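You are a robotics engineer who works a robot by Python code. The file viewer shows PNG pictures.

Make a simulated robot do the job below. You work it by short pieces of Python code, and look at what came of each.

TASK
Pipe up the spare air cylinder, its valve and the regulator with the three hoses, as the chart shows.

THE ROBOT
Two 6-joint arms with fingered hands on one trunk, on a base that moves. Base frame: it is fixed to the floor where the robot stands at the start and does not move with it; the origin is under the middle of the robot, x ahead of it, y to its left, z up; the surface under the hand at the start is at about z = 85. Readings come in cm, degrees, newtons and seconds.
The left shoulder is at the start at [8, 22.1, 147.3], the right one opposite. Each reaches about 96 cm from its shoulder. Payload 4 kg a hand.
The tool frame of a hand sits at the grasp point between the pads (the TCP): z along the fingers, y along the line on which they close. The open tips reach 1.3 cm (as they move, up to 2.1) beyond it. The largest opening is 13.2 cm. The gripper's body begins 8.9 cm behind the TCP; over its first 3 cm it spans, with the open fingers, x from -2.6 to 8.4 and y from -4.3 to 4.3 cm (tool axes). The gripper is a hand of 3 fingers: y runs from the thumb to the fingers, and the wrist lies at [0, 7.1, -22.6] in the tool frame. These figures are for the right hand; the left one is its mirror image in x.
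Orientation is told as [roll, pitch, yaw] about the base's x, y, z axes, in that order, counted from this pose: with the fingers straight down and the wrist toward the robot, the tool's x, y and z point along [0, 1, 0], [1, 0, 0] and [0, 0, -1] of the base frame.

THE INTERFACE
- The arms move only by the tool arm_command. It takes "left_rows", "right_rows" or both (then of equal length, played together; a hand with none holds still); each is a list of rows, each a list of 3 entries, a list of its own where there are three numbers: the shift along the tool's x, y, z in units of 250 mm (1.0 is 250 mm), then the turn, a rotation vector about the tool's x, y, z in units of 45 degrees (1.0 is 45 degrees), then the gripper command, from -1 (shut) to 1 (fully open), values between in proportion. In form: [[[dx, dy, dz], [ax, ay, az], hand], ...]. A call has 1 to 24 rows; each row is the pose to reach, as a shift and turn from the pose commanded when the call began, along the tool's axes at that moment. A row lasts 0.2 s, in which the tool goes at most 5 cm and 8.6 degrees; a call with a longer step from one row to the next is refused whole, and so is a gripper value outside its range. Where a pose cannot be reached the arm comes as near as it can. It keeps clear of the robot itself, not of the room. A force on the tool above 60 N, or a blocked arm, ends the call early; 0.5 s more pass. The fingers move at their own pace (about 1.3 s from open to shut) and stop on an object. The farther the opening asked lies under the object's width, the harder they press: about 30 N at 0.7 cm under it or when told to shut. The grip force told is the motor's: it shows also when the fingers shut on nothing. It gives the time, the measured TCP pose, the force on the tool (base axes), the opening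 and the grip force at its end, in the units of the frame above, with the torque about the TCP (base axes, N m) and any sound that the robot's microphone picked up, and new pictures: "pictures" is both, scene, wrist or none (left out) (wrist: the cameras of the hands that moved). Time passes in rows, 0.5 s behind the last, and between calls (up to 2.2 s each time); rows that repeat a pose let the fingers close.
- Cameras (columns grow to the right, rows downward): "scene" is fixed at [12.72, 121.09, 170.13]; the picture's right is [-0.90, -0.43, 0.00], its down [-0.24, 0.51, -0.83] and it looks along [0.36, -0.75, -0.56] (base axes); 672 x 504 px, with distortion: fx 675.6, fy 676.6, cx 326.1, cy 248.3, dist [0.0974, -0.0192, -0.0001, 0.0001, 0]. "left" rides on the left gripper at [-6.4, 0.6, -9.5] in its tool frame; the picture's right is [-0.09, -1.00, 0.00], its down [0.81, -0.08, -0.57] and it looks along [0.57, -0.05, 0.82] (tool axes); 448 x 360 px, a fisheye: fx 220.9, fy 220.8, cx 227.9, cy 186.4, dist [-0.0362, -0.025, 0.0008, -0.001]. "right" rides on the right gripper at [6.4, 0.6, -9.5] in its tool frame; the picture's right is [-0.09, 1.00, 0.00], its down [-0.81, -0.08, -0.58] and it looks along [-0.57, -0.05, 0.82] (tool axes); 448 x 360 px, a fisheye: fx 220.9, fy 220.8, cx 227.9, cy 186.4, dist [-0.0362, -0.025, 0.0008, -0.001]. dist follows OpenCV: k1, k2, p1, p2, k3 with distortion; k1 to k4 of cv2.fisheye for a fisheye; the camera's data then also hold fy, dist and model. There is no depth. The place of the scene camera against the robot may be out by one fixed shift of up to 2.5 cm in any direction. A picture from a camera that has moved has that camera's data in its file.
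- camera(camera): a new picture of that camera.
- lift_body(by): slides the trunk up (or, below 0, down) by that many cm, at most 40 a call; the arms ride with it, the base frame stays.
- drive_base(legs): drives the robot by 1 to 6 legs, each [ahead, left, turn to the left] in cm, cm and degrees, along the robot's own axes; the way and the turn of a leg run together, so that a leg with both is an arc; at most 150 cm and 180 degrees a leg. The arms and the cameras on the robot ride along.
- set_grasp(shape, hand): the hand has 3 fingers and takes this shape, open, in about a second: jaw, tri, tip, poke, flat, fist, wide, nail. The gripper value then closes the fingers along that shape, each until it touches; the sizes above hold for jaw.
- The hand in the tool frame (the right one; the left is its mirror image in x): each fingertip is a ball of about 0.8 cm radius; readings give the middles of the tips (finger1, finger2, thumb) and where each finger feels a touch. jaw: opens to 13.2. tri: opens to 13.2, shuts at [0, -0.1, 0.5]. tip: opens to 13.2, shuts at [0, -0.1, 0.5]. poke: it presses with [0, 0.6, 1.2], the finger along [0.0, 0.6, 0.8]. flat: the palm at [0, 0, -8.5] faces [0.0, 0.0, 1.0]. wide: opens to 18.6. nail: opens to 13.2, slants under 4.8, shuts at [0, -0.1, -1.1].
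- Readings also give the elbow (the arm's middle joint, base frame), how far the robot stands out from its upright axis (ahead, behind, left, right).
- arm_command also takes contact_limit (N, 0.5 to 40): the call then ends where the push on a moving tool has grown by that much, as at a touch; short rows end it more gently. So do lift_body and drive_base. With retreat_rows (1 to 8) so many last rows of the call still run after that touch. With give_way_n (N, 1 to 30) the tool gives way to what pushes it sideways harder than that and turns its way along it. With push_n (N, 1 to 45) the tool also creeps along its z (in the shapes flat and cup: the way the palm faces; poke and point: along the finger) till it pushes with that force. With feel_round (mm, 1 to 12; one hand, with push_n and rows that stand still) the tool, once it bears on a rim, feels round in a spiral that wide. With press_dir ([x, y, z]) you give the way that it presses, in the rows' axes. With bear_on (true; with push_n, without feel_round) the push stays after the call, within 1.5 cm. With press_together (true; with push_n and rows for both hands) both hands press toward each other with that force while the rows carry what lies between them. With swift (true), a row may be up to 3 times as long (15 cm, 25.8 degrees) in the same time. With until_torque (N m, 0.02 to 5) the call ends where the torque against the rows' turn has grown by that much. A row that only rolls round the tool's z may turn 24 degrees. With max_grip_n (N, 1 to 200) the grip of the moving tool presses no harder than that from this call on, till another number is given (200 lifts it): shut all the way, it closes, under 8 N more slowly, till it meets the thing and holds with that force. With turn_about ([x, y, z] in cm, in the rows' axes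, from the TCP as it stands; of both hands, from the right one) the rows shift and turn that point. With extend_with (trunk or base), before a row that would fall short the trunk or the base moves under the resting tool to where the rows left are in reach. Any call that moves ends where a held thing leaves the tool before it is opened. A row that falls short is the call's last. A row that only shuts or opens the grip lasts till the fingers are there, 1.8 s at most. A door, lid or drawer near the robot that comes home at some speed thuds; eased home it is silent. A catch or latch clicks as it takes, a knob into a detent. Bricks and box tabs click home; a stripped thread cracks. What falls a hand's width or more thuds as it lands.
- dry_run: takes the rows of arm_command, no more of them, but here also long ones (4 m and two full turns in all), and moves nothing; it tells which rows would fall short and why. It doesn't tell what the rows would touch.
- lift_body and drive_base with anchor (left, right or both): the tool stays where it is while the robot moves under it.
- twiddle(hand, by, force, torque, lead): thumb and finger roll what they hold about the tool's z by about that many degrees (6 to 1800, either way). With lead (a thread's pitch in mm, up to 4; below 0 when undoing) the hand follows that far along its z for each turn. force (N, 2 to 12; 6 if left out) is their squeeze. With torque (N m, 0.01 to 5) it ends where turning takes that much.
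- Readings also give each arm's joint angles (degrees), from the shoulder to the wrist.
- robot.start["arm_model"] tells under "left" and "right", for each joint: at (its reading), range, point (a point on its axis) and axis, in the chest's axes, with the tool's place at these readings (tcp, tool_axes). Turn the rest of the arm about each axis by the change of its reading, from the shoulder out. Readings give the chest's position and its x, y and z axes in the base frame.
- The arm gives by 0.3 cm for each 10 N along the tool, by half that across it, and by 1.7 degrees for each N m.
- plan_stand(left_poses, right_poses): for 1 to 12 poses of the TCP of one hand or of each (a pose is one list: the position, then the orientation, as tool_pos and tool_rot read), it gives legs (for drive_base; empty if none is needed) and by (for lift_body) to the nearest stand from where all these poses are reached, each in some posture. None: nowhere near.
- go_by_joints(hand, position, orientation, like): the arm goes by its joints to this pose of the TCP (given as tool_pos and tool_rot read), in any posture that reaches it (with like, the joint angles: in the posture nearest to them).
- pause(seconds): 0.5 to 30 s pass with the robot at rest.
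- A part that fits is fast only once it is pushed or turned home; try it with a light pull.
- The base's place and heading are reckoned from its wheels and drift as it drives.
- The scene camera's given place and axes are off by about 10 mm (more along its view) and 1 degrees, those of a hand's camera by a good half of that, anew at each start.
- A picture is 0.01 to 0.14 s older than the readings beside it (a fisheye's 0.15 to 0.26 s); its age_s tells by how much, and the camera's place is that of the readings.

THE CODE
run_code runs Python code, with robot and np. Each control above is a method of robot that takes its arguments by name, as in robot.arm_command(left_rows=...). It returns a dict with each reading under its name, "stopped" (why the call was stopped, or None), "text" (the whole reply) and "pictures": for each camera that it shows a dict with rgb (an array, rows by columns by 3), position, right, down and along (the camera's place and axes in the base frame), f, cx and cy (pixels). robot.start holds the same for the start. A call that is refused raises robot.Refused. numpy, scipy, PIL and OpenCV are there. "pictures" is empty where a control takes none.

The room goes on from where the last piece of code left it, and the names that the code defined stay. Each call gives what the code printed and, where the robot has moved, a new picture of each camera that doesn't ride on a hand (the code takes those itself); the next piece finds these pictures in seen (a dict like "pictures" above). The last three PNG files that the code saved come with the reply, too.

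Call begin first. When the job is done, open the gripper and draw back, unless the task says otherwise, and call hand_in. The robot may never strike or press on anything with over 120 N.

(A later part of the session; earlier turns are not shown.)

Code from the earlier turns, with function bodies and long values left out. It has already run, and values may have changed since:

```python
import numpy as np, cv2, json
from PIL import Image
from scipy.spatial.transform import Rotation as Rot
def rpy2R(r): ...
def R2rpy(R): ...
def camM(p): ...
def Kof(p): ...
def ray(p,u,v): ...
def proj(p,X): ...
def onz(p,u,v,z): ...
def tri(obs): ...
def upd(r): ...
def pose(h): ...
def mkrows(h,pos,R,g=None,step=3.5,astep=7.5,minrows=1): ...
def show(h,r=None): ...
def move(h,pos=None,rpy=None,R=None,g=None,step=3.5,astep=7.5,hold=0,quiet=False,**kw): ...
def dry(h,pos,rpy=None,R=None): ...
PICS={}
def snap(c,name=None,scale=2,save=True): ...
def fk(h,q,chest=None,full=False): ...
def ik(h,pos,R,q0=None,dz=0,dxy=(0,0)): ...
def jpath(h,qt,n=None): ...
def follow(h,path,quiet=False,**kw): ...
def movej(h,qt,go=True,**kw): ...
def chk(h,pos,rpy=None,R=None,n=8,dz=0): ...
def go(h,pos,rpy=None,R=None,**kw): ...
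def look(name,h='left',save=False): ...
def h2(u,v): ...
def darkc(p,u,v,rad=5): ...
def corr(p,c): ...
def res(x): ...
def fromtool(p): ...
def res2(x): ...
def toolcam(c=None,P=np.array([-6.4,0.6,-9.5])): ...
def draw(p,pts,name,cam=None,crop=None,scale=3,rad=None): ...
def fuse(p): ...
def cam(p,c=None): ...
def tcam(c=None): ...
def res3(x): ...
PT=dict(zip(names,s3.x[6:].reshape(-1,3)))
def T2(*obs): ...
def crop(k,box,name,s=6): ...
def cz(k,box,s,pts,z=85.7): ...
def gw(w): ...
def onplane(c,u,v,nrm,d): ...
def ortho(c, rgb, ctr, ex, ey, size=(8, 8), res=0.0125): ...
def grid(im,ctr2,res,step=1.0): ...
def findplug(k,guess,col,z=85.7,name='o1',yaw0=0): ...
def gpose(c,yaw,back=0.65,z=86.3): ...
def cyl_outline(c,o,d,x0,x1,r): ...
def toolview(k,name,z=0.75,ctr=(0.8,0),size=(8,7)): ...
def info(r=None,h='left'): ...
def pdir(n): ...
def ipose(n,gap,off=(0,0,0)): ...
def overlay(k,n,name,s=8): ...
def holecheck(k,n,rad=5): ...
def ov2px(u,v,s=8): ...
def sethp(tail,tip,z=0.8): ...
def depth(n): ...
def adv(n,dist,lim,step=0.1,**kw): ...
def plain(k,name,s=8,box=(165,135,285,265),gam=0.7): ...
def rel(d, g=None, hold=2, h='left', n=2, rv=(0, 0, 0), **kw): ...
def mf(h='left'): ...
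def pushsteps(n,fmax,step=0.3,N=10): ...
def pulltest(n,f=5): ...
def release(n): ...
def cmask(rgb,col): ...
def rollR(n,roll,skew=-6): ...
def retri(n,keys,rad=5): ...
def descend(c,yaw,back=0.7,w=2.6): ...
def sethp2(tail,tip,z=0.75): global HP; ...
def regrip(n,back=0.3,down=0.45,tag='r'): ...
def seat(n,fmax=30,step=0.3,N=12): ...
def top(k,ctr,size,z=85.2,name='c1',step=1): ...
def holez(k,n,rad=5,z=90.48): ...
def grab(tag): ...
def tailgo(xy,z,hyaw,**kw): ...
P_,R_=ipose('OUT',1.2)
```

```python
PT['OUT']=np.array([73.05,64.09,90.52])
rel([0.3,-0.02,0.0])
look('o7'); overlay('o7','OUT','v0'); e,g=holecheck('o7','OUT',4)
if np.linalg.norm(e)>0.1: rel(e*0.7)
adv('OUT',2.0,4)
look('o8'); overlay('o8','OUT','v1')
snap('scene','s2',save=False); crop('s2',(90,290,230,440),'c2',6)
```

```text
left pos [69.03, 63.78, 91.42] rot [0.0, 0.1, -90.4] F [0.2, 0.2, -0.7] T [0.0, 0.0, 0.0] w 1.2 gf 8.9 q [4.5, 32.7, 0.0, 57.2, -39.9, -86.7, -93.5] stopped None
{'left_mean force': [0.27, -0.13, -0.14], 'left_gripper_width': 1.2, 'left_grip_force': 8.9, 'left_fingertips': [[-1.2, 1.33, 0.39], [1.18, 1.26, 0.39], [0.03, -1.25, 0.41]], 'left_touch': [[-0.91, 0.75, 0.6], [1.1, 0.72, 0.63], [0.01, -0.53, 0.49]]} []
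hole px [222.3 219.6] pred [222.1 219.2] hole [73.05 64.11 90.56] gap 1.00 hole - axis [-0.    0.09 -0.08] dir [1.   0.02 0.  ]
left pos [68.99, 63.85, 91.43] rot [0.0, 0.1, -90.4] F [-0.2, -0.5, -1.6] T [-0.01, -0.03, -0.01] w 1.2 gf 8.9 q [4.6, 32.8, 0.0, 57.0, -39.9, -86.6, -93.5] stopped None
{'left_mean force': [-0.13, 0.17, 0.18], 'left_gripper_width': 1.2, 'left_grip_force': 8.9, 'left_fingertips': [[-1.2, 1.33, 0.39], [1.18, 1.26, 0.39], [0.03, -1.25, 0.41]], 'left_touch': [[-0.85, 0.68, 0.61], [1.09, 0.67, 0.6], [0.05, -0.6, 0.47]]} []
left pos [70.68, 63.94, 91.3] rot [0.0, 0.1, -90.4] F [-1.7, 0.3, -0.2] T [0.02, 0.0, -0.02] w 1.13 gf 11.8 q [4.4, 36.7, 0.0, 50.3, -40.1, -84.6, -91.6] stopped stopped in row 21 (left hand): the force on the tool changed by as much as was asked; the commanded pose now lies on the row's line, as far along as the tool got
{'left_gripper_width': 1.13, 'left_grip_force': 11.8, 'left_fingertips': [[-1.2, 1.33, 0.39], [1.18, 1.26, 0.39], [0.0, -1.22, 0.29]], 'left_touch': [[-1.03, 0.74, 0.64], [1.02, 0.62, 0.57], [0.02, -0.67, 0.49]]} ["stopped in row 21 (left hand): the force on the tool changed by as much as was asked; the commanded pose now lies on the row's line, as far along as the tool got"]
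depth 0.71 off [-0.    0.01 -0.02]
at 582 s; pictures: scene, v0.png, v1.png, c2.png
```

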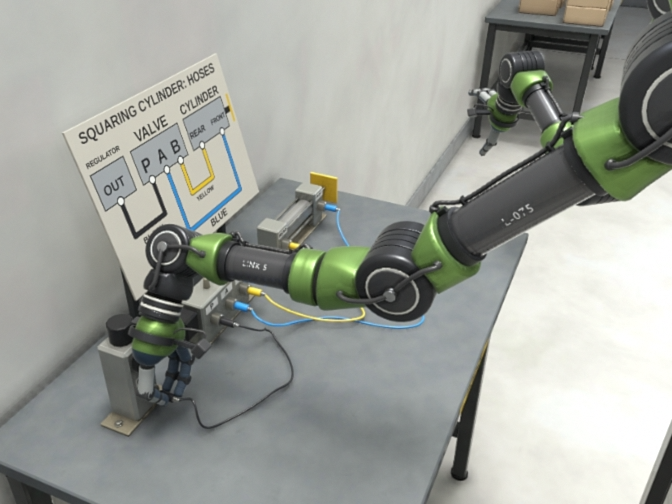

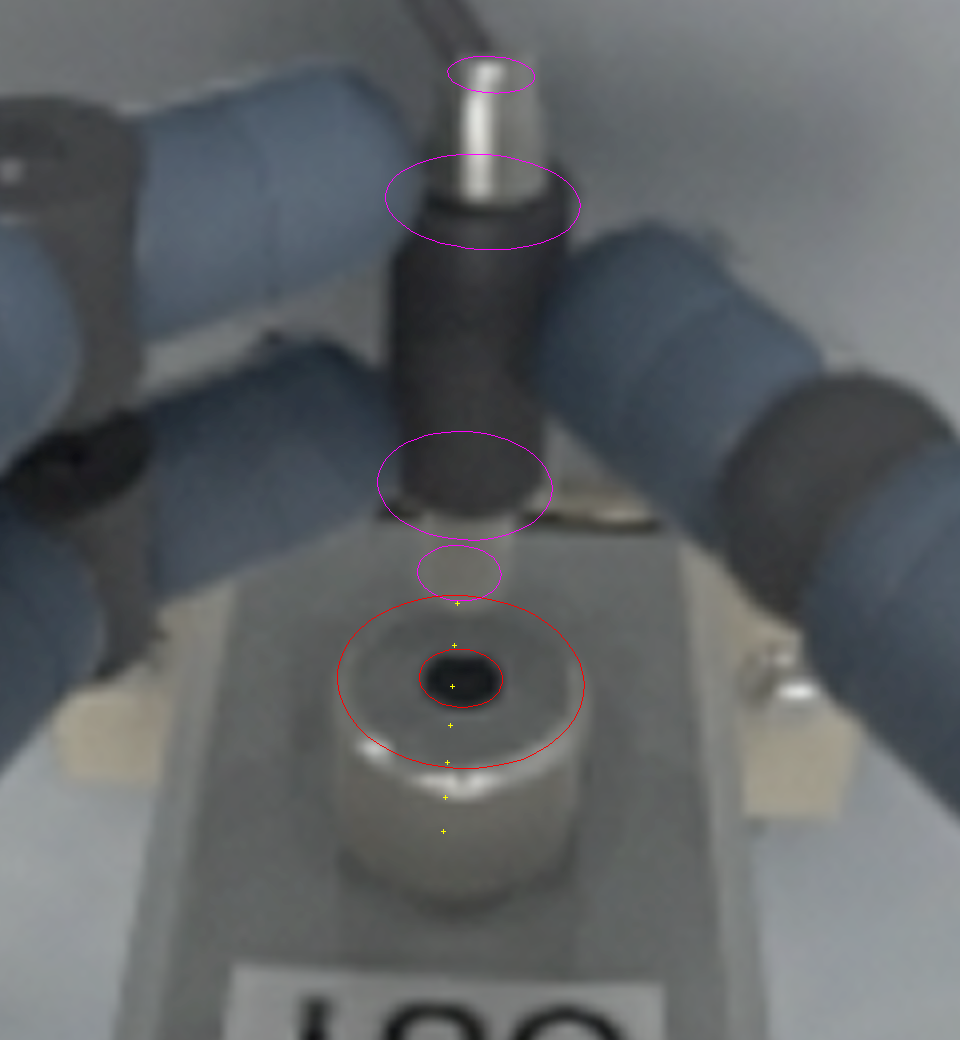

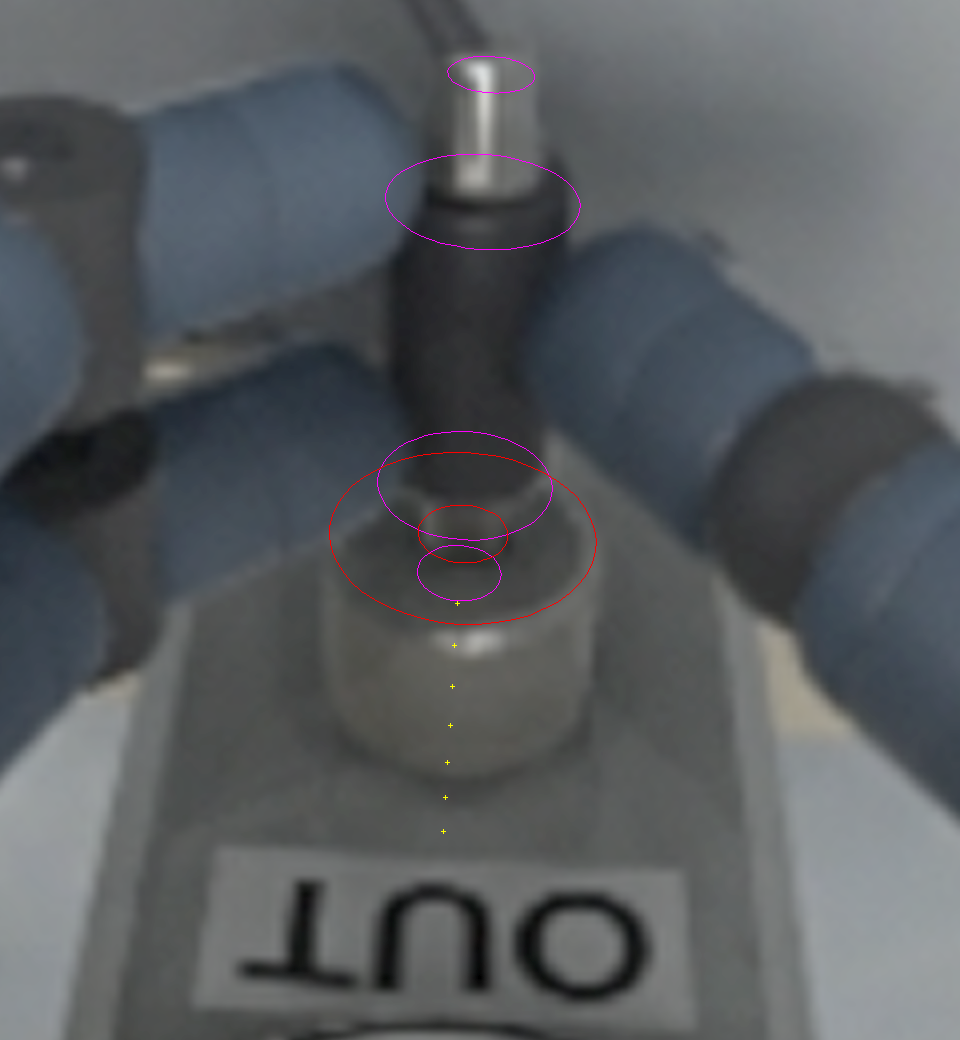

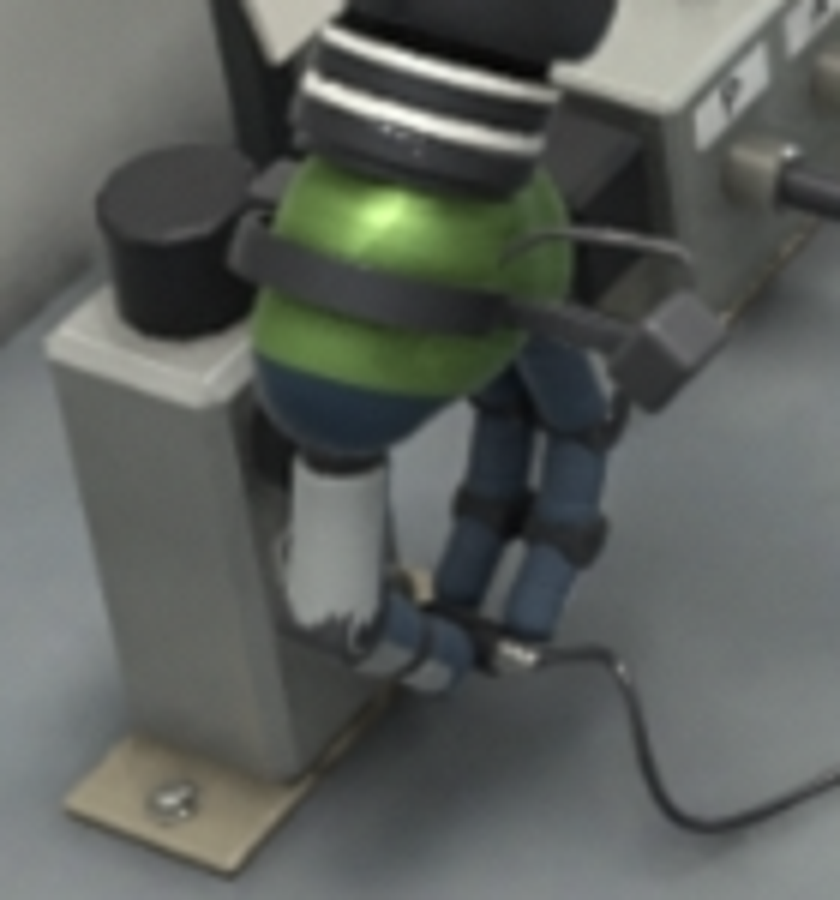

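```python
pushsteps('OUT',8.5,step=0.2); info(); d=depth('OUT')
look('o9'); overlay('o9','OUT','v1')
if d>0.85:
    F=-mf()@pdir('OUT')
    rel(-pdir('OUT')*max(F-1,0)*0.035,hold=1)
    rel([0,0,0],g=gw(2.3))
    rel([-0.2,0,0],rv=(0,-8,0),n=4)
    rel([-0.2,0,-0.42],rv=(0,0,-3),n=3)
    look('o10'); plain('o10','c1')
    snap('scene','s2',save=False); crop('s2',(90,290,230,440),'c2',6)
```

```text
[70.71, 63.93, 91.28] [-0.1, 0.1, -90.4] F [-3.83  0.07  0.2 ] T [-0.01, 0.0, 0.05] gf 11.7 []
[70.99, 63.84, 91.33] [-0.1, 0.1, -90.4] F [-4.04  0.17  0.58] T [0.0, 0.07, 0.0] gf 11.9 []
[71.09, 63.99, 91.39] [-0.2, 0.0, -90.5] F [-7.   -0.47  0.95] T [-0.03, 0.0, -0.03] gf 12.1 []
[71.21, 63.96, 91.31] [-0.3, 0.2, -90.3] F [-9.34 -0.11  1.62] T [-0.01, 0.07, 0.01] gf 12.3 []
{'left_mean force': [-9.34, -0.11, 1.62], 'left_gripper_width': 1.01, 'left_grip_force': 12.3, 'left_fingertips': [[-1.23, 1.37, 0.38], [1.18, 1.26, 0.39], [-0.08, -1.15, 0.4]], 'left_touch': [[-1.03, 0.77, 0.61], [1.1, 0.61, 0.58], [-0.04, -0.62, 0.59]]} []
depth 1.23 off [-0.    0.02 -0.03]
left pos [71.19, 63.95, 91.33] rot [-0.1, 0.0, -90.2] F [-5.9, 0.0, 0.9] T [0.01, 0.03, 0.0] w 1.0 gf 12.4 q [4.4, 38.0, 0.0, 47.9, -40.2, -83.9, -91.0] stopped None
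{'left_gripper_width': 1.0, 'left_grip_force': 12.4, 'left_fingertips': [[-1.18, 1.19, 0.42], [1.18, 1.26, 0.39], [-0.08, -1.15, 0.4]], 'left_touch': [[-1.01, 0.72, 0.63], [1.05, 0.57, 0.56], [0.0, -0.56, 0.62]]} []
left pos [71.18, 63.94, 91.36] rot [0.0, 0.0, -90.2] F [0.7, 0.1, 0.2] T [-0.03, -0.01, 0.01] w 2.35 gf 0.0 q [4.4, 37.6, 0.0, 48.8, -40.1, -84.1, -91.2] stopped None
{'left_mean force': [-0.4, 0.1, 0.12], 'left_gripper_width': 2.35, 'left_grip_force': 0.0, 'left_fingertips': [[-1.23, 1.92, 0.49], [1.2, 1.89, 0.51], [0.0, -2.06, 0.4]]} []
left pos [71.08, 63.97, 91.32] rot [7.9, 0.0, -90.3] F [0.2, 0.2, 1.1] T [-0.02, 0.01, 0.01] w 2.35 gf 0.0 q [4.7, 30.6, 0.0, 60.3, -39.7, -81.3, -89.2] stopped None
{'left_mean force': [-0.33, -0.18, 0.26], 'left_gripper_width': 2.35, 'left_grip_force': 0.0, 'left_fingertips': [[-1.23, 1.92, 0.49], [1.2, 1.89, 0.51], [0.0, -2.06, 0.4]]} []
left pos [70.85, 63.98, 90.77] rot [7.6, 0.2, -93.3] F [0.3, -0.4, -0.8] T [0.0, 0.03, 0.02] w 2.35 gf 0.0 q [4.9, 29.7, 0.0, 61.1, -39.4, -79.3, -91.8] stopped None
{'left_mean force': [-0.34, -0.05, 0.21], 'left_gripper_width': 2.35, 'left_grip_force': 0.0, 'left_fingertips': [[-1.23, 1.92, 0.49], [1.2, 1.89, 0.51], [0.0, -2.06, 0.4]]} []
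at 594 s; pictures: scene, v1.png, c1.png, c2.png
```

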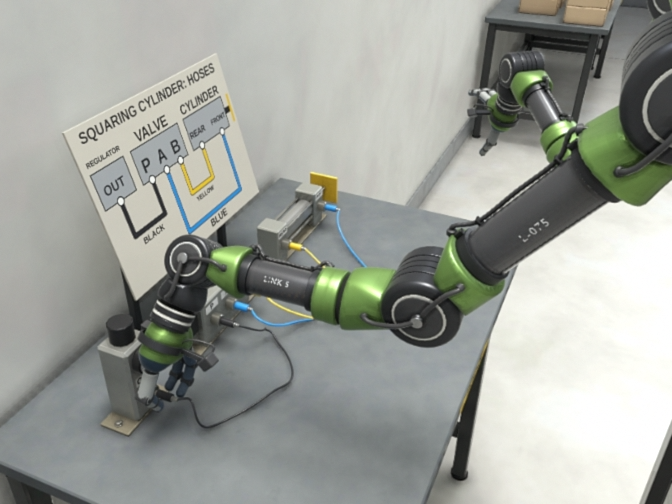

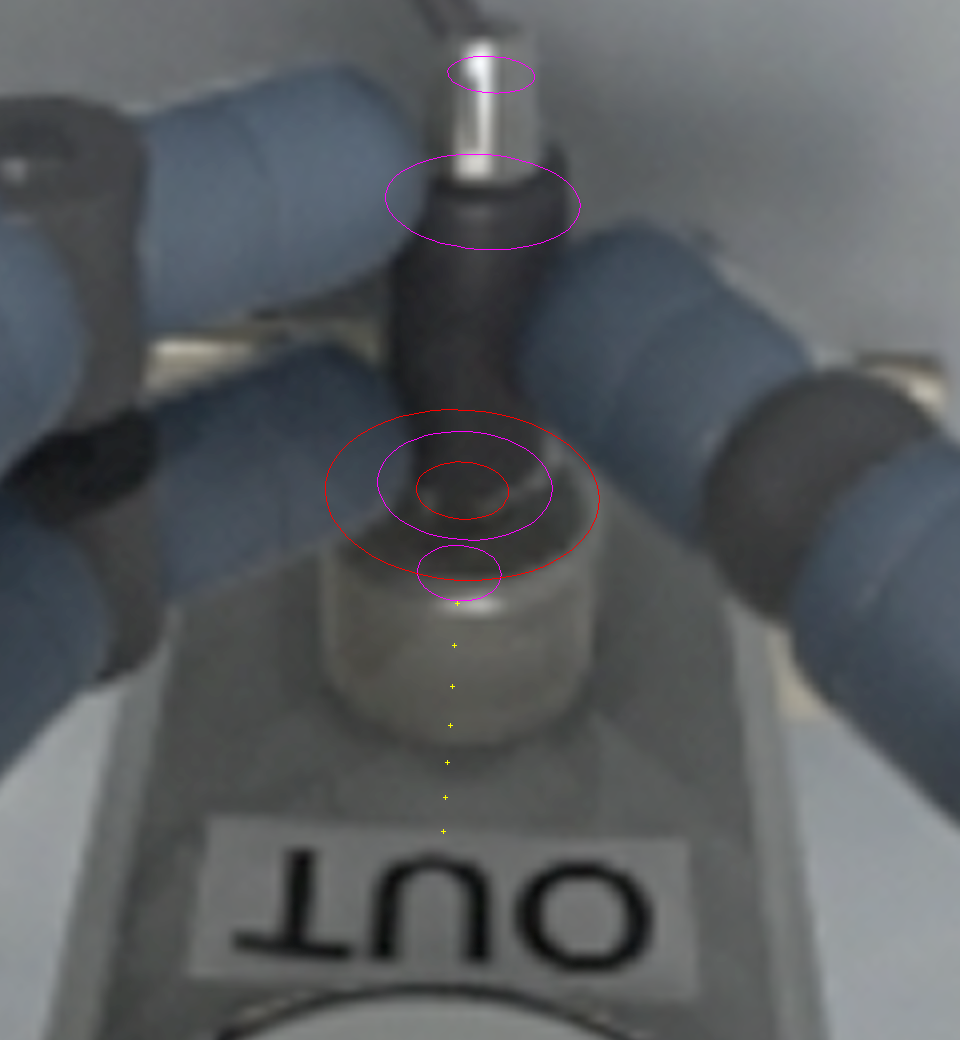

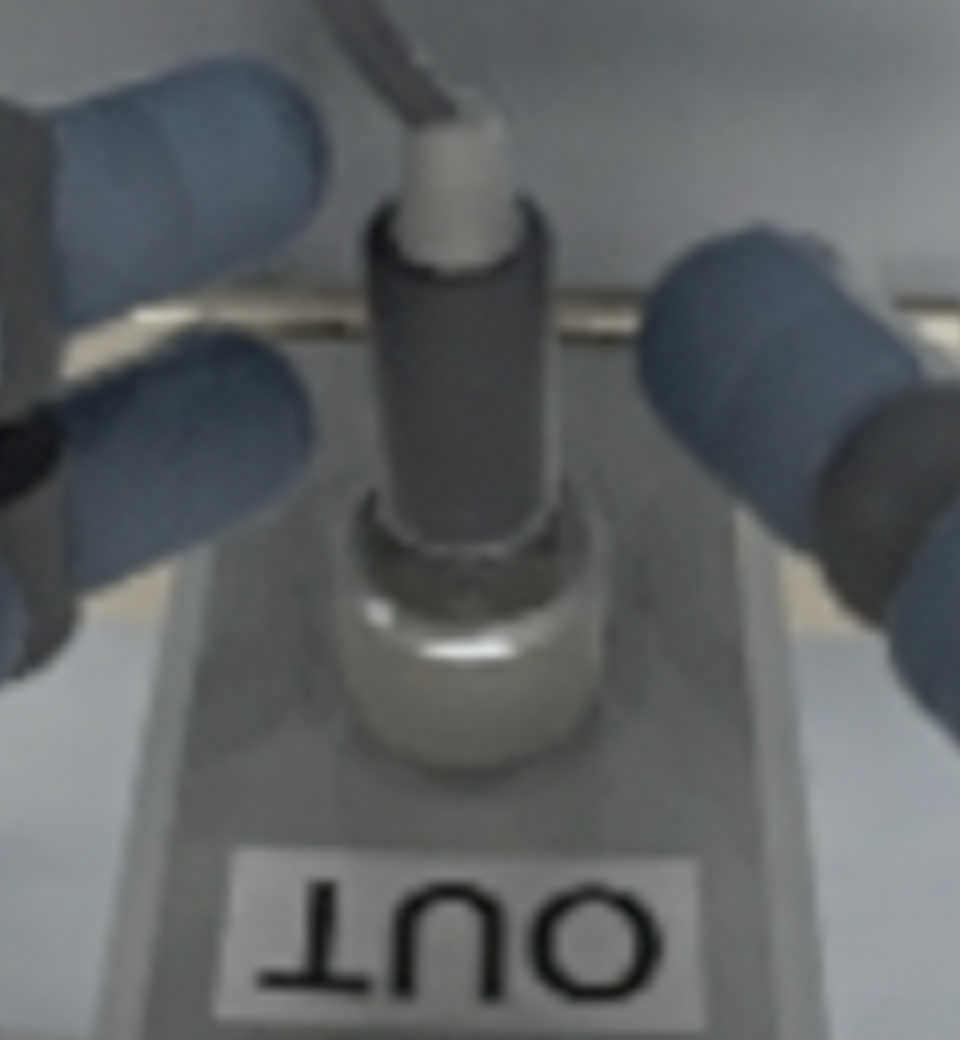

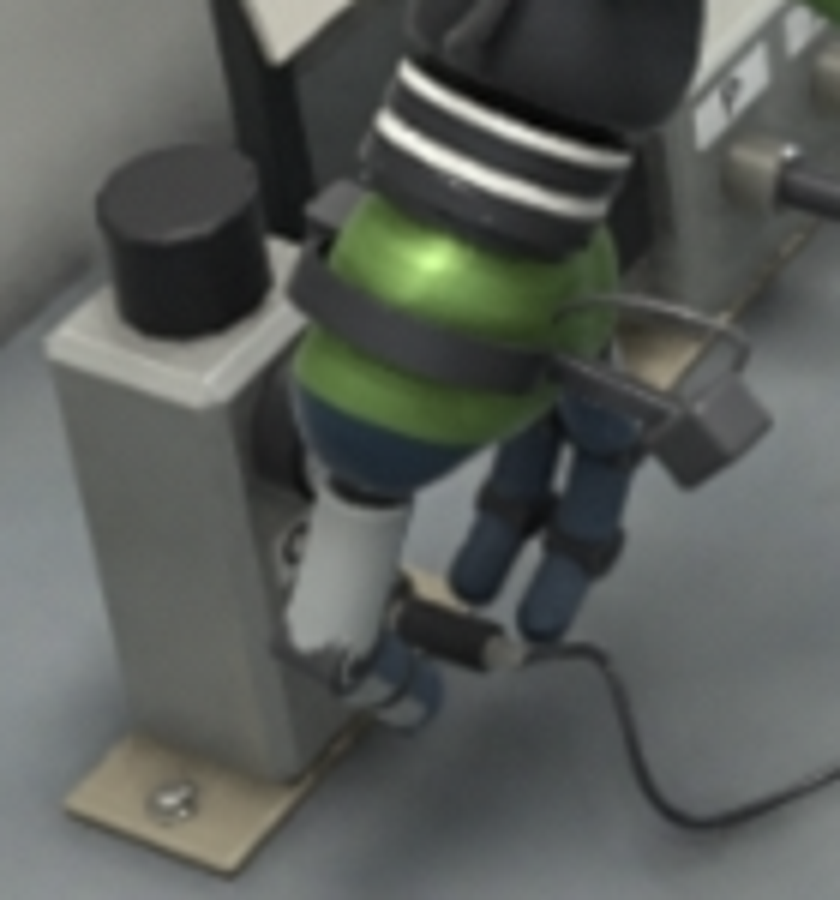

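```python
rel([-0.08,-0.08,0.14])
rel([0,0,0],g=-1,hold=4,max_grip_n=40)
ok=seat('OUT'); print(ok); info()
look('o11'); plain('o11','c1')
if ok:
    print('pull',pulltest('OUT',4)); look('o12'); plain('o12','c2')
```

```text
left pos [70.63, 63.92, 91.06] rot [7.8, 0.3, -93.4] F [0.1, -0.5, 0.3] T [0.01, -0.01, 0.03] w 2.35 gf 0.0 q [4.8, 29.4, 0.0, 61.6, -39.4, -79.6, -91.9] stopped None
{'left_mean force': [-0.01, 0.08, 0.37], 'left_gripper_width': 2.35, 'left_grip_force': 0.0, 'left_fingertips': [[-1.23, 1.92, 0.49], [1.2, 1.89, 0.51], [0.0, -2.06, 0.4]]} []
left pos [70.62, 63.96, 91.04] rot [7.7, 0.2, -93.2] F [-1.0, 1.4, 0.1] T [0.0, 0.05, 0.09] w 0.93 gf 21.3 q [4.8, 29.5, 0.0, 61.6, -39.4, -79.6, -91.9] stopped None
{'left_mean force': [-0.23, 0.94, 0.19], 'left_gripper_width': 0.93, 'left_grip_force': 21.3, 'left_fingertips': [[-1.18, 1.08, 0.44], [1.18, 1.07, 0.49], [0.08, -1.21, 0.3]], 'left_touch': [[-1.04, 0.65, 0.41], [1.07, 0.62, 0.63], [0.14, -0.55, 0.35]]} []
[70.64, 63.93, 91.05] [7.6, 0.1, -93.3] F [-5.19  2.43 -0.14] T [-0.01, -0.01, 0.04] gf 30.6 []
[70.68, 63.79, 90.97] [7.3, 0.1, -93.2] F [-11.4    2.12   1.3 ] T [0.0, 0.04, 0.04] gf 30.7 []
[71.28, 63.84, 91.05] [7.3, 0.1, -93.2] F [-12.95   2.24   0.11] T [0.03, 0.08, 0.0] gf 29.9 ['heard: snap']
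[71.27, 63.9, 90.97] [7.2, 0.1, -93.2] F [-14.33   2.18   0.45] T [0.06, -0.01, -0.02] gf 30.3 []
[71.31, 63.92, 90.95] [6.9, 0.2, -93.3] F [-21.13   2.04   2.1 ] T [0.02, 0.08, -0.06] gf 29.9 []
True
{'left_mean force': [-21.13, 2.04, 2.1], 'left_gripper_width': 0.97, 'left_grip_force': 29.9, 'left_fingertips': [[-1.18, 1.08, 0.44], [1.17, 1.26, 0.46], [-0.05, -1.07, 0.19]], 'left_touch': [[-0.93, 0.69, 0.47], [1.16, 0.65, 0.6], [0.09, -0.58, 0.22]]} []
left pos [71.23, 63.91, 90.98] rot [7.7, 0.2, -93.2] F [-1.8, 2.5, 0.7] T [0.02, 0.0, 0.0] w 0.97 gf 29.5 q [4.8, 30.5, 0.0, 59.8, -39.5, -79.1, -91.4] stopped None
{'left_mean force': [-2.3, 3.73, 0.12], 'left_gripper_width': 0.97, 'left_grip_force': 29.5, 'left_fingertips': [[-1.18, 1.08, 0.44], [1.17, 1.26, 0.46], [-0.05, -1.07, 0.19]], 'left_touch': [[-1.06, 0.66, 0.5], [1.06, 0.65, 0.59], [0.1, -0.61, 0.31]]} []
left pos [71.21, 63.96, 91.08] rot [7.9, 0.2, -93.1] F [2.7, 4.5, 0.2] T [0.01, 0.0, 0.0] w 0.97 gf 29.3 q [4.7, 30.2, 0.0, 60.4, -39.5, -79.2, -91.3] stopped None
{'left_mean force': [2.81, 4.38, 0.1], 'left_gripper_width': 0.97, 'left_grip_force': 29.3, 'left_fingertips': [[-1.18, 1.08, 0.44], [1.15, 1.07, 0.56], [-0.05, -1.07, 0.19]], 'left_touch': [[-1.06, 0.66, 0.54], [1.09, 0.69, 0.66], [0.06, -0.56, 0.3]]} []
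left pos [71.19, 63.96, 91.1] rot [8.0, 0.2, -93.1] F [7.5, 4.3, 1.2] T [0.07, 0.0, 0.02] w 0.97 gf 30.1 q [4.8, 29.9, 0.0, 60.9, -39.5, -79.3, -91.4] stopped None
{'left_mean force': [6.17, 3.88, -0.07], 'left_gripper_width': 0.97, 'left_grip_force': 30.1, 'left_fingertips': [[-1.18, 1.08, 0.44], [1.15, 1.07, 0.56], [-0.05, -1.07, 0.19]], 'left_touch': [[-1.08, 0.59, 0.49], [1.1, 0.58, 0.53], [0.09, -0.53, 0.35]]} []
pull 6.269452254533736
at 608 s; pictures: scene, c1.png, c2.png
```

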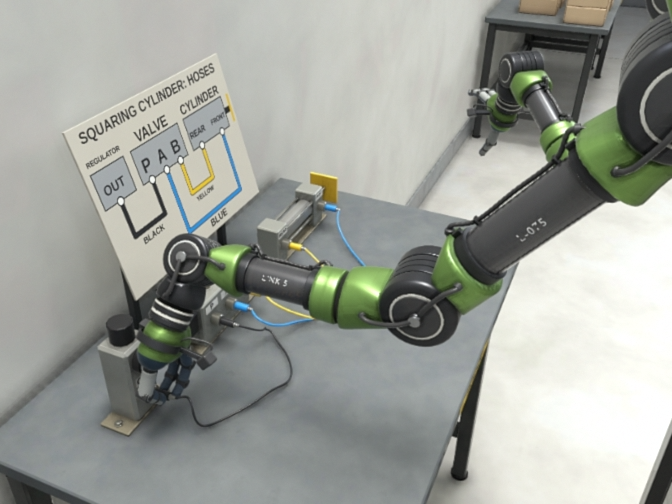

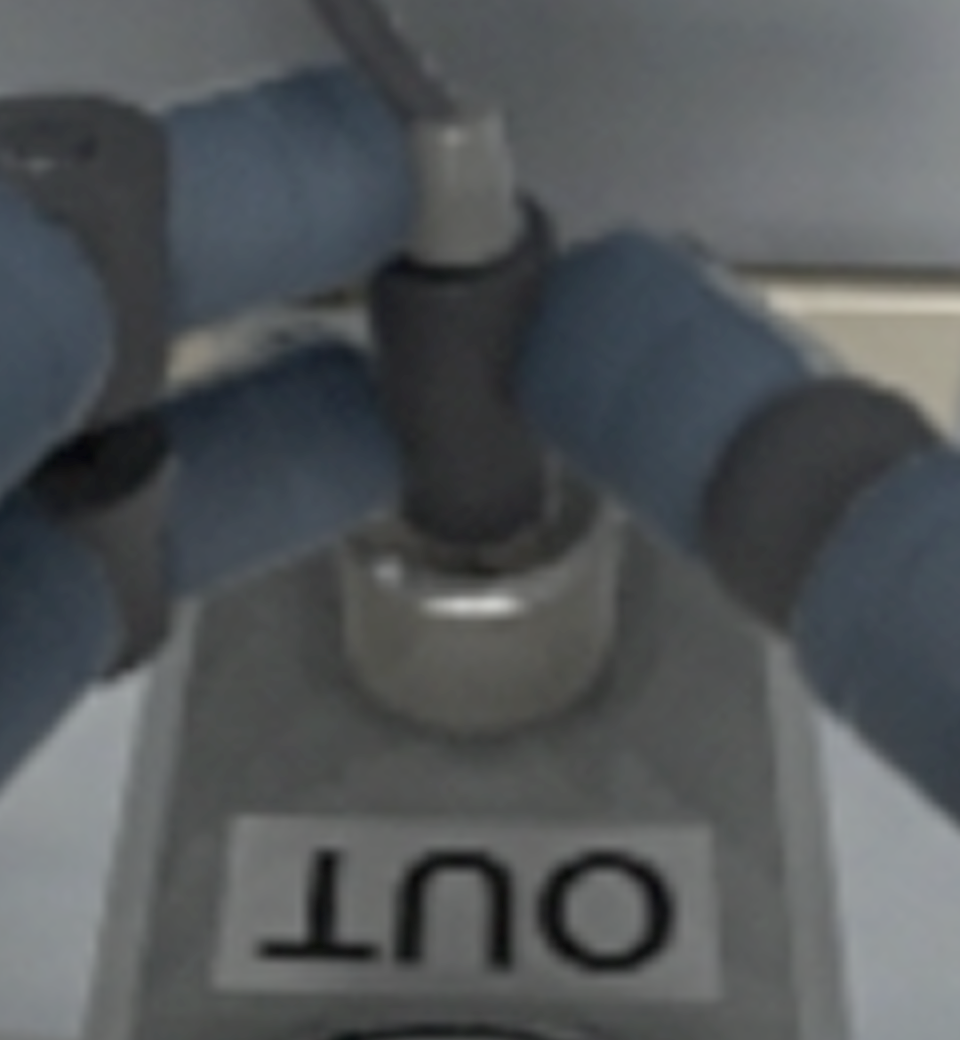

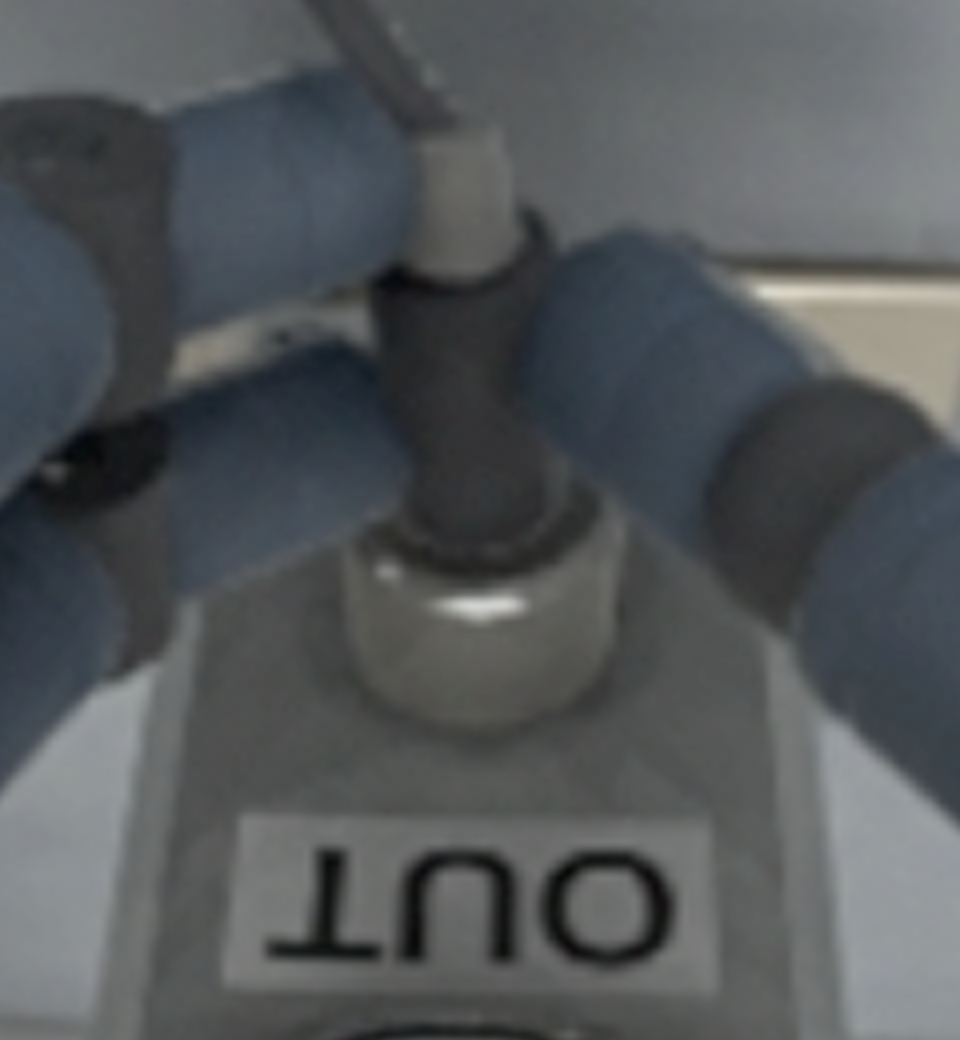

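```python
rel(pdir('OUT')*0.22,hold=1)
rel([0,0,0],g=gw(3.4),hold=2)
p,R=pose('left'); move('left',p+[-1.2,0,2.5],step=0.8,contact_limit=4); move('left',p+[-6,0,5],step=1.5)
go('left',[64,62,96],[0,0,-92],g=1); look('z1'); 
go('left',[66,40,96],[0,0,-100]); look('z2')
def portcrop(k,n,w=26):
    uv=proj(cam(PICS[k]),PT[n]-pdir(n)*1.0)[0].round().astype(int)
    return cv2.resize(PICS[k]['rgb'][uv[1]-40:uv[1]+50,uv[0]-w:uv[0]+w],None,fx=5,fy=5,interpolation=cv2.INTER_CUBIC)
Image.fromarray(np.hstack([portcrop('z2','B'),portcrop('z2','A'),portcrop('z2','P'),portcrop('z1','OUT')])[::-1,::-1]).save('c1.png')
go('left',[52,30,100],R=Rot.from_euler('y',-15,degrees=True).as_matrix()@rpy2R([0,0,-115])); look('z3',save=True)
```

```text
left pos [71.2, 63.96, 91.1] rot [7.9, 0.2, -93.1] F [3.7, 2.8, -0.5] T [0.02, 0.0, 0.06] w 0.97 gf 30.0 q [4.7, 30.2, 0.0, 60.4, -39.5, -79.3, -91.3] stopped None
{'left_gripper_width': 0.97, 'left_grip_force': 30.0, 'left_fingertips': [[-1.18, 1.08, 0.44], [1.15, 1.07, 0.56], [-0.05, -1.07, 0.19]], 'left_touch': [[-1.08, 0.53, 0.47], [1.15, 0.7, 0.7], [0.03, -0.54, 0.28]]} []
left pos [71.19, 63.93, 91.13] rot [7.8, 0.1, -93.4] F [-0.3, -0.2, 0.6] T [-0.01, 0.01, 0.01] w 3.51 gf 0.0 q [4.8, 30.4, 0.0, 60.1, -39.4, -79.2, -91.5] stopped None
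{'left_mean force': [0.4, 0.49, -0.31], 'left_gripper_width': 3.51, 'left_grip_force': 0.0, 'left_fingertips': [[-1.22, 2.53, 0.45], [1.21, 2.44, 0.55], [0.02, -2.58, 0.42]]} []
left pos [70.02, 63.78, 93.59] rot [7.8, 0.1, -93.4] F [-0.3, -0.2, 0.1] T [-0.01, 0.03, 0.02] w 3.51 gf 0.0 q [4.7, 27.7, 0.0, 68.6, -38.9, -83.7, -95.1] stopped None
left pos [65.11, 64.04, 95.98] rot [7.8, 0.1, -93.4] F [-1.1, -0.1, -0.2] T [0.02, -0.01, -0.02] w 3.51 gf 0.0 q [5.5, 19.9, 0.0, 84.8, -38.4, -89.8, -100.9] stopped None
chk [64, 62, 96] None q [   3.   24.    0.   79.  -40.  -97. -102.] err 0.00 margin 18
left pos [63.93, 61.88, 96.1] rot [0.2, 0.2, -91.8] F [-0.4, -0.3, -0.1] T [-0.01, 0.01, 0.01] w 12.83 gf 0.1 q [2.8, 23.0, 0.0, 80.7, -40.3, -97.3, -102.1] stopped None
chk [66, 40, 96] None q [ -20.   31.    0.   67.  -40. -103.  -88.] err 0.00 margin 12
left pos [66.0, 39.89, 96.11] rot [0.0, -0.3, -100.1] F [-0.1, -0.7, 0.3] T [0.02, 0.0, 0.0] w 13.0 gf 0.1 q [-19.7, 30.4, 0.0, 68.9, -40.3, -103.2, -88.5] stopped None
chk [52, 30, 100] None q [ -42.   10.    0.  103.  -51. -107.  -87.] err 0.00 margin 8
left pos [51.93, 30.11, 100.02] rot [13.6, 6.3, -114.2] F [0.5, -1.0, -0.9] T [0.0, -0.03, -0.02] w 13.0 gf 0.0 q [-41.8, 9.4, 0.0, 103.9, -51.2, -107.9, -87.1] stopped None
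at 621 s; pictures: scene, c1.png, z3.png
```

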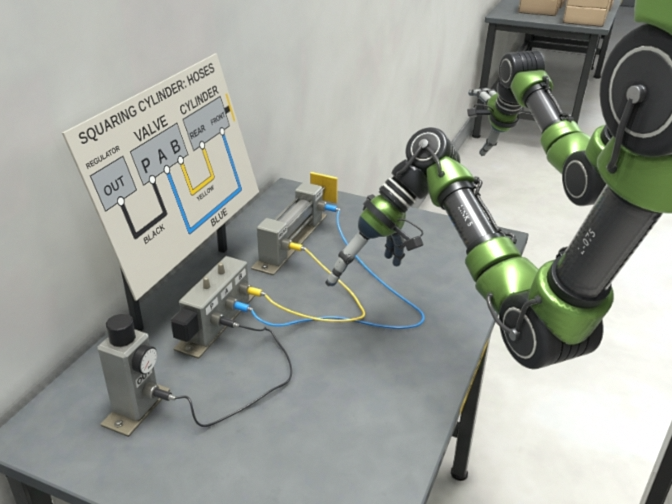

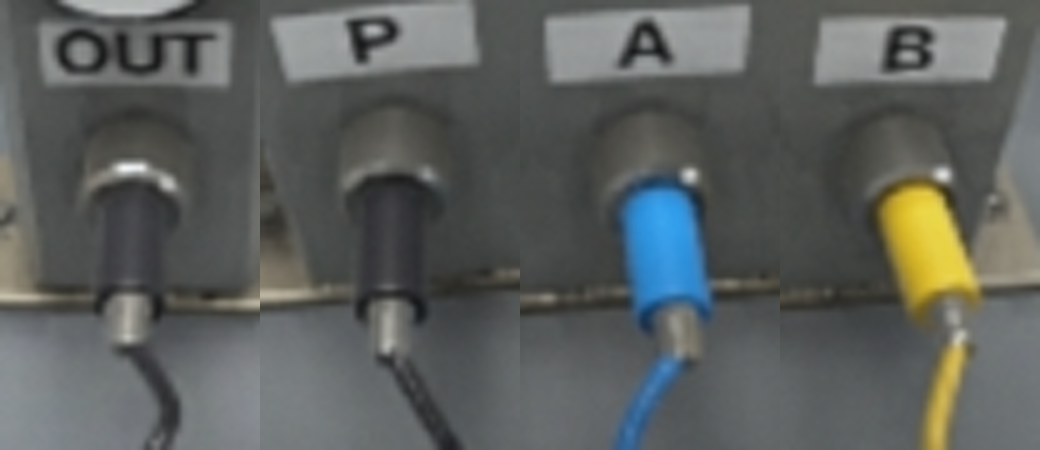

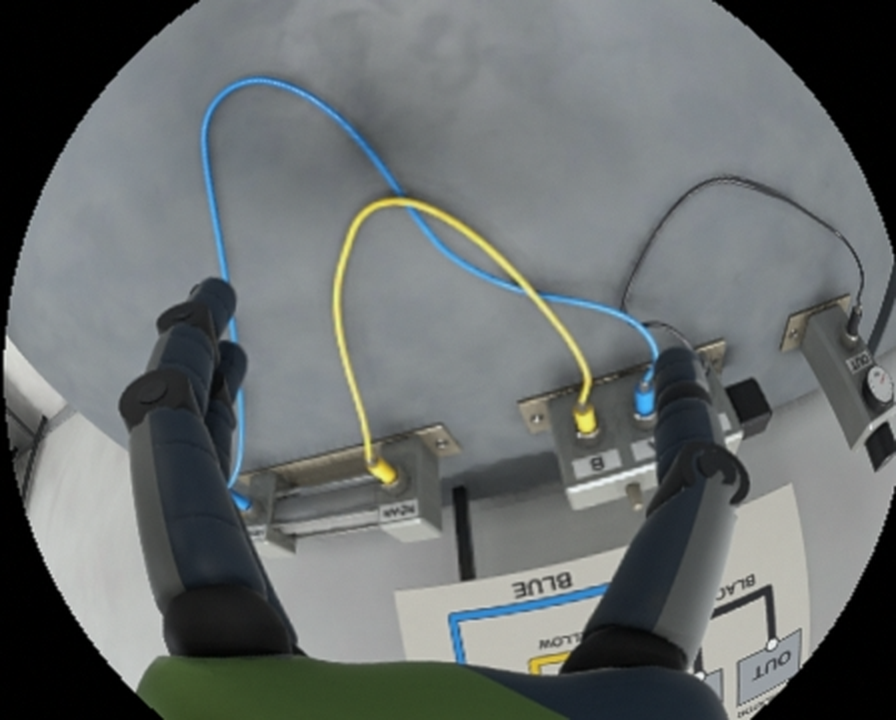

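```python
r=upd(robot.drive_base(legs=[[-2,-22,0]])); print(r['robot x, y, heading'],r['stopped'])
go('left',[66,8,97],[0,0,-105]); look('z4',save=True)
def portcrop2(k,n,w=36):
    uv=proj(cam(PICS[k]),PT[n]-pdir(n)*1.0)[0].round().astype(int)
    return cv2.resize(PICS[k]['rgb'][uv[1]-40:uv[1]+50,uv[0]-w:uv[0]+w],None,fx=6,fy=6,interpolation=cv2.INTER_CUBIC)
go('left',[66,15,96],[0,0,-100]); look('z5')
go('left',[65,2,96],[0,0,-112]); look('z6')
Image.fromarray(np.hstack([portcrop2('z6','FRONT'),portcrop2('z5','REAR')])[::-1,::-1]).save('c1.png')
go('left',[52,20,102],[0,0,-140])
r=upd(robot.lift_body(by=10)); 
r=upd(robot.drive_base(legs=[[-15,0,0]])); print(r['robot x, y, heading'],r['stopped']); show('left'); show('right')
upd(robot.pause(seconds=3)); snap('scene','final',scale=2)
```

```text
[1.27, 8.3, -0.2] None
chk [66, 8, 97] None q [-27.  43.   0.  48. -39. -99. -81.] err 0.00 margin 8
left pos [65.81, 8.02, 97.11] rot [0.0, -0.1, -105.1] F [0.5, 0.3, 0.4] T [0.0, 0.01, 0.01] w 13.0 gf 0.1 q [-27.8, 41.2, 0.0, 51.8, -39.5, -100.4, -81.9] stopped None
chk [66, 15, 96] None q [ -21.   37.    0.   57.  -40. -101.  -84.] err 0.00 margin 14
left pos [65.96, 14.92, 96.06] rot [0.1, -0.1, -100.0] F [-0.2, -0.5, -0.7] T [-0.03, 0.03, 0.02] w 13.0 gf 0.1 q [-21.7, 36.3, 0.0, 58.6, -39.8, -101.3, -83.9] stopped None
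chk [65, 2, 96] None q [-33.  46.   0.  40. -39. -94. -79.] err 0.00 margin 15
left pos [65.26, 1.87, 95.87] rot [-0.1, 0.0, -111.8] F [-0.4, 0.9, -0.7] T [-0.01, -0.01, -0.02] w 13.0 gf 0.1 q [-33.0, 46.3, 0.0, 40.5, -39.2, -94.9, -79.2] stopped None
chk [52, 20, 102] None q [ -21.    8.    0.  112.  -34.  -96. -130.] err 0.00 margin 16
left pos [52.04, 20.11, 102.16] rot [-0.1, 0.0, -140.3] F [0.4, 0.4, 0.8] T [-0.01, -0.01, 0.02] w 13.0 gf 0.0 q [-21.3, 7.5, 0.0, 112.9, -34.6, -96.8, -130.6] stopped None
[-14.53, 8.28, -0.2] None
left pos [36.94, 20.04, 112.11] rot [-0.2, -0.1, -140.3] F [0.4, 0.2, 0.0] T [-0.01, 0.01, -0.03] w 13.0 gf 0.1 q [-21.3, 7.5, 0.0, 113.0, -34.7, -97.0, -130.5] stopped None
right pos [32.47, -59.79, 112.34] rot [-0.4, -56.9, -49.8] F [-0.6, 0.4, 0.1] T [-0.04, -0.02, -0.01] w 13.16 gf 0.1 q [49.7, 12.2, 0.0, 99.5, -0.2, -94.6, 0.2] stopped None
at 638 s; pictures: scene, z4.png, c1.png, final.png
```

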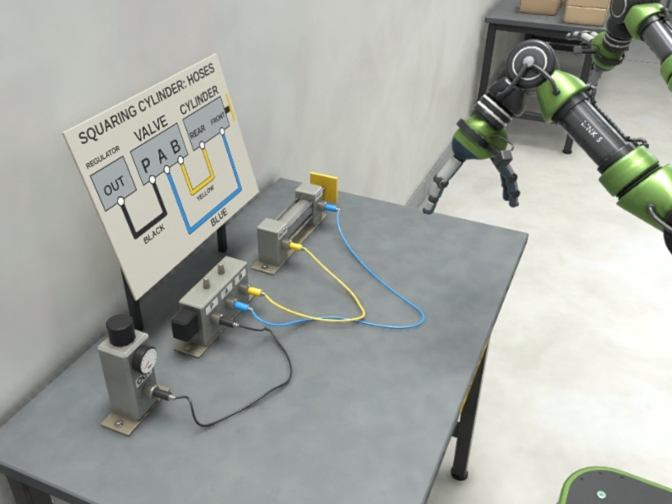

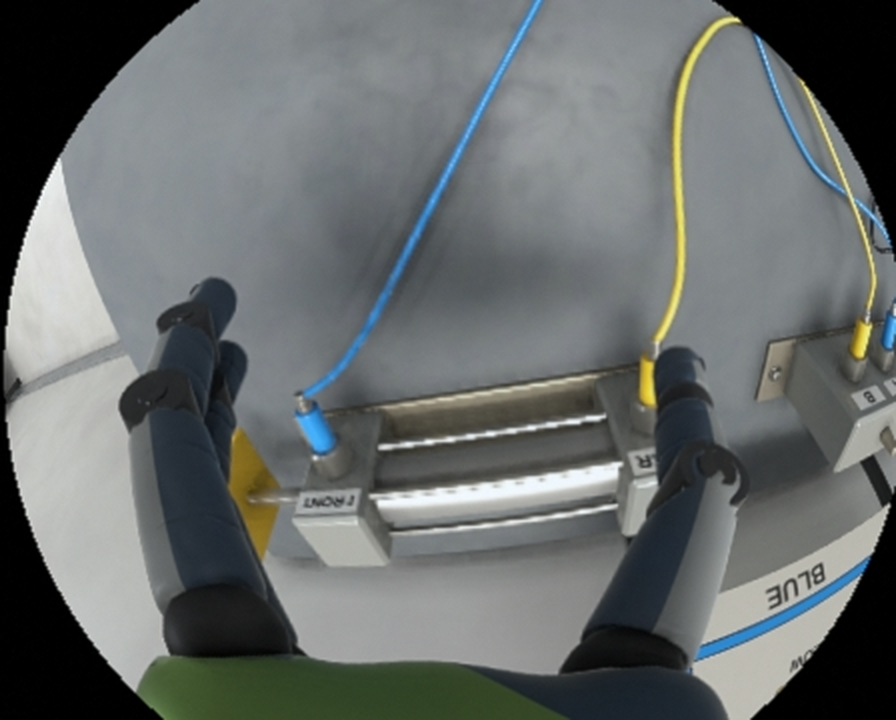

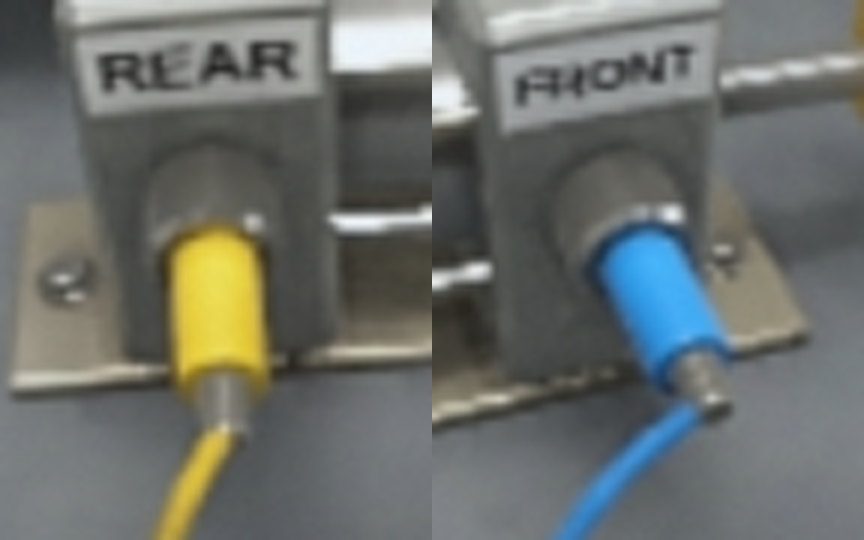

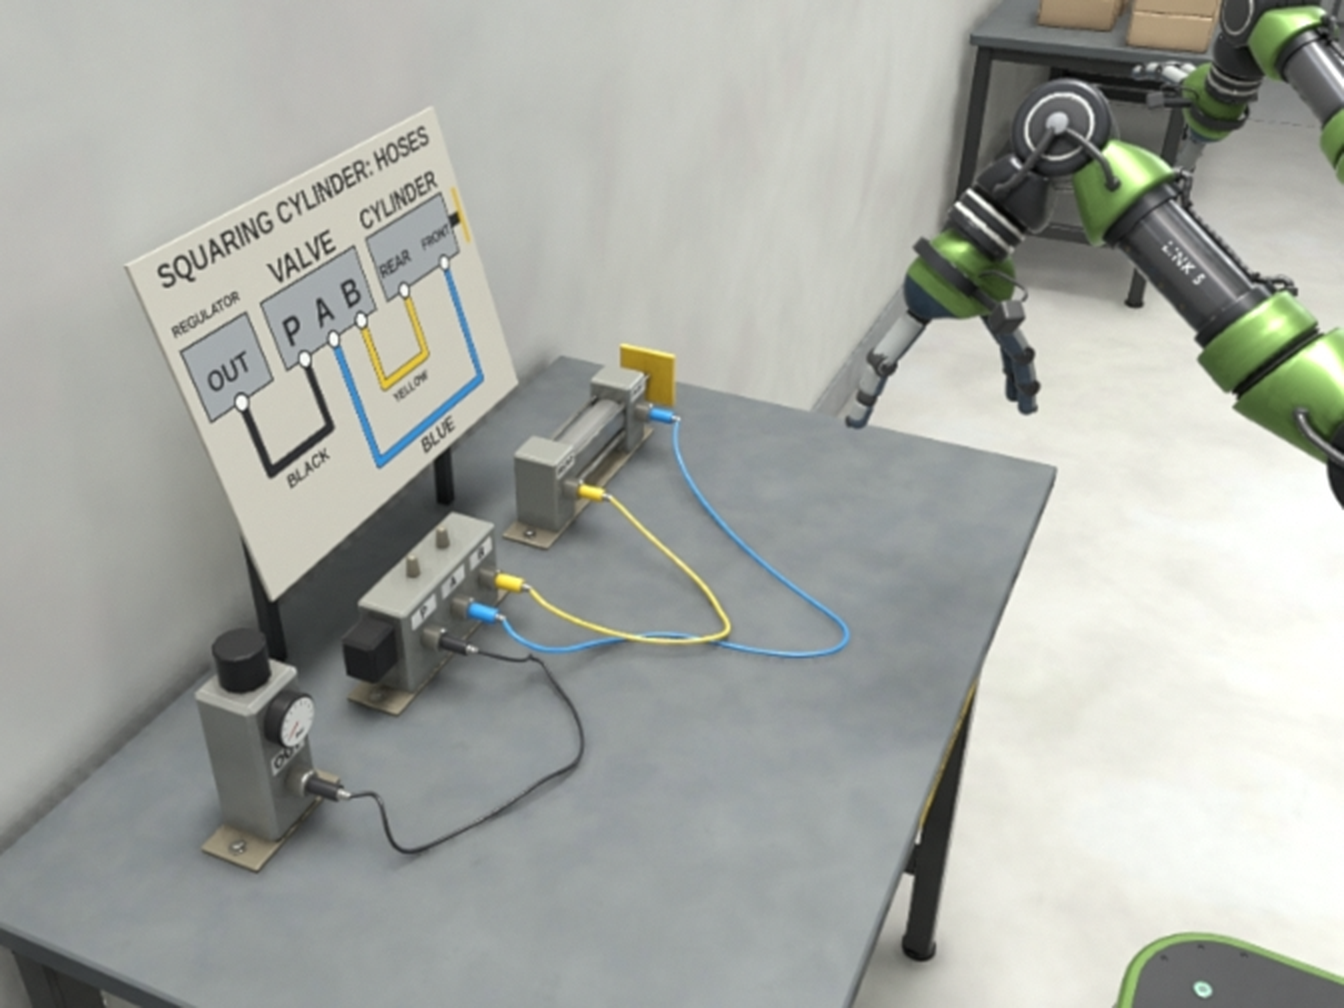

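Request:
hand_in()

```text
Handed in.
```

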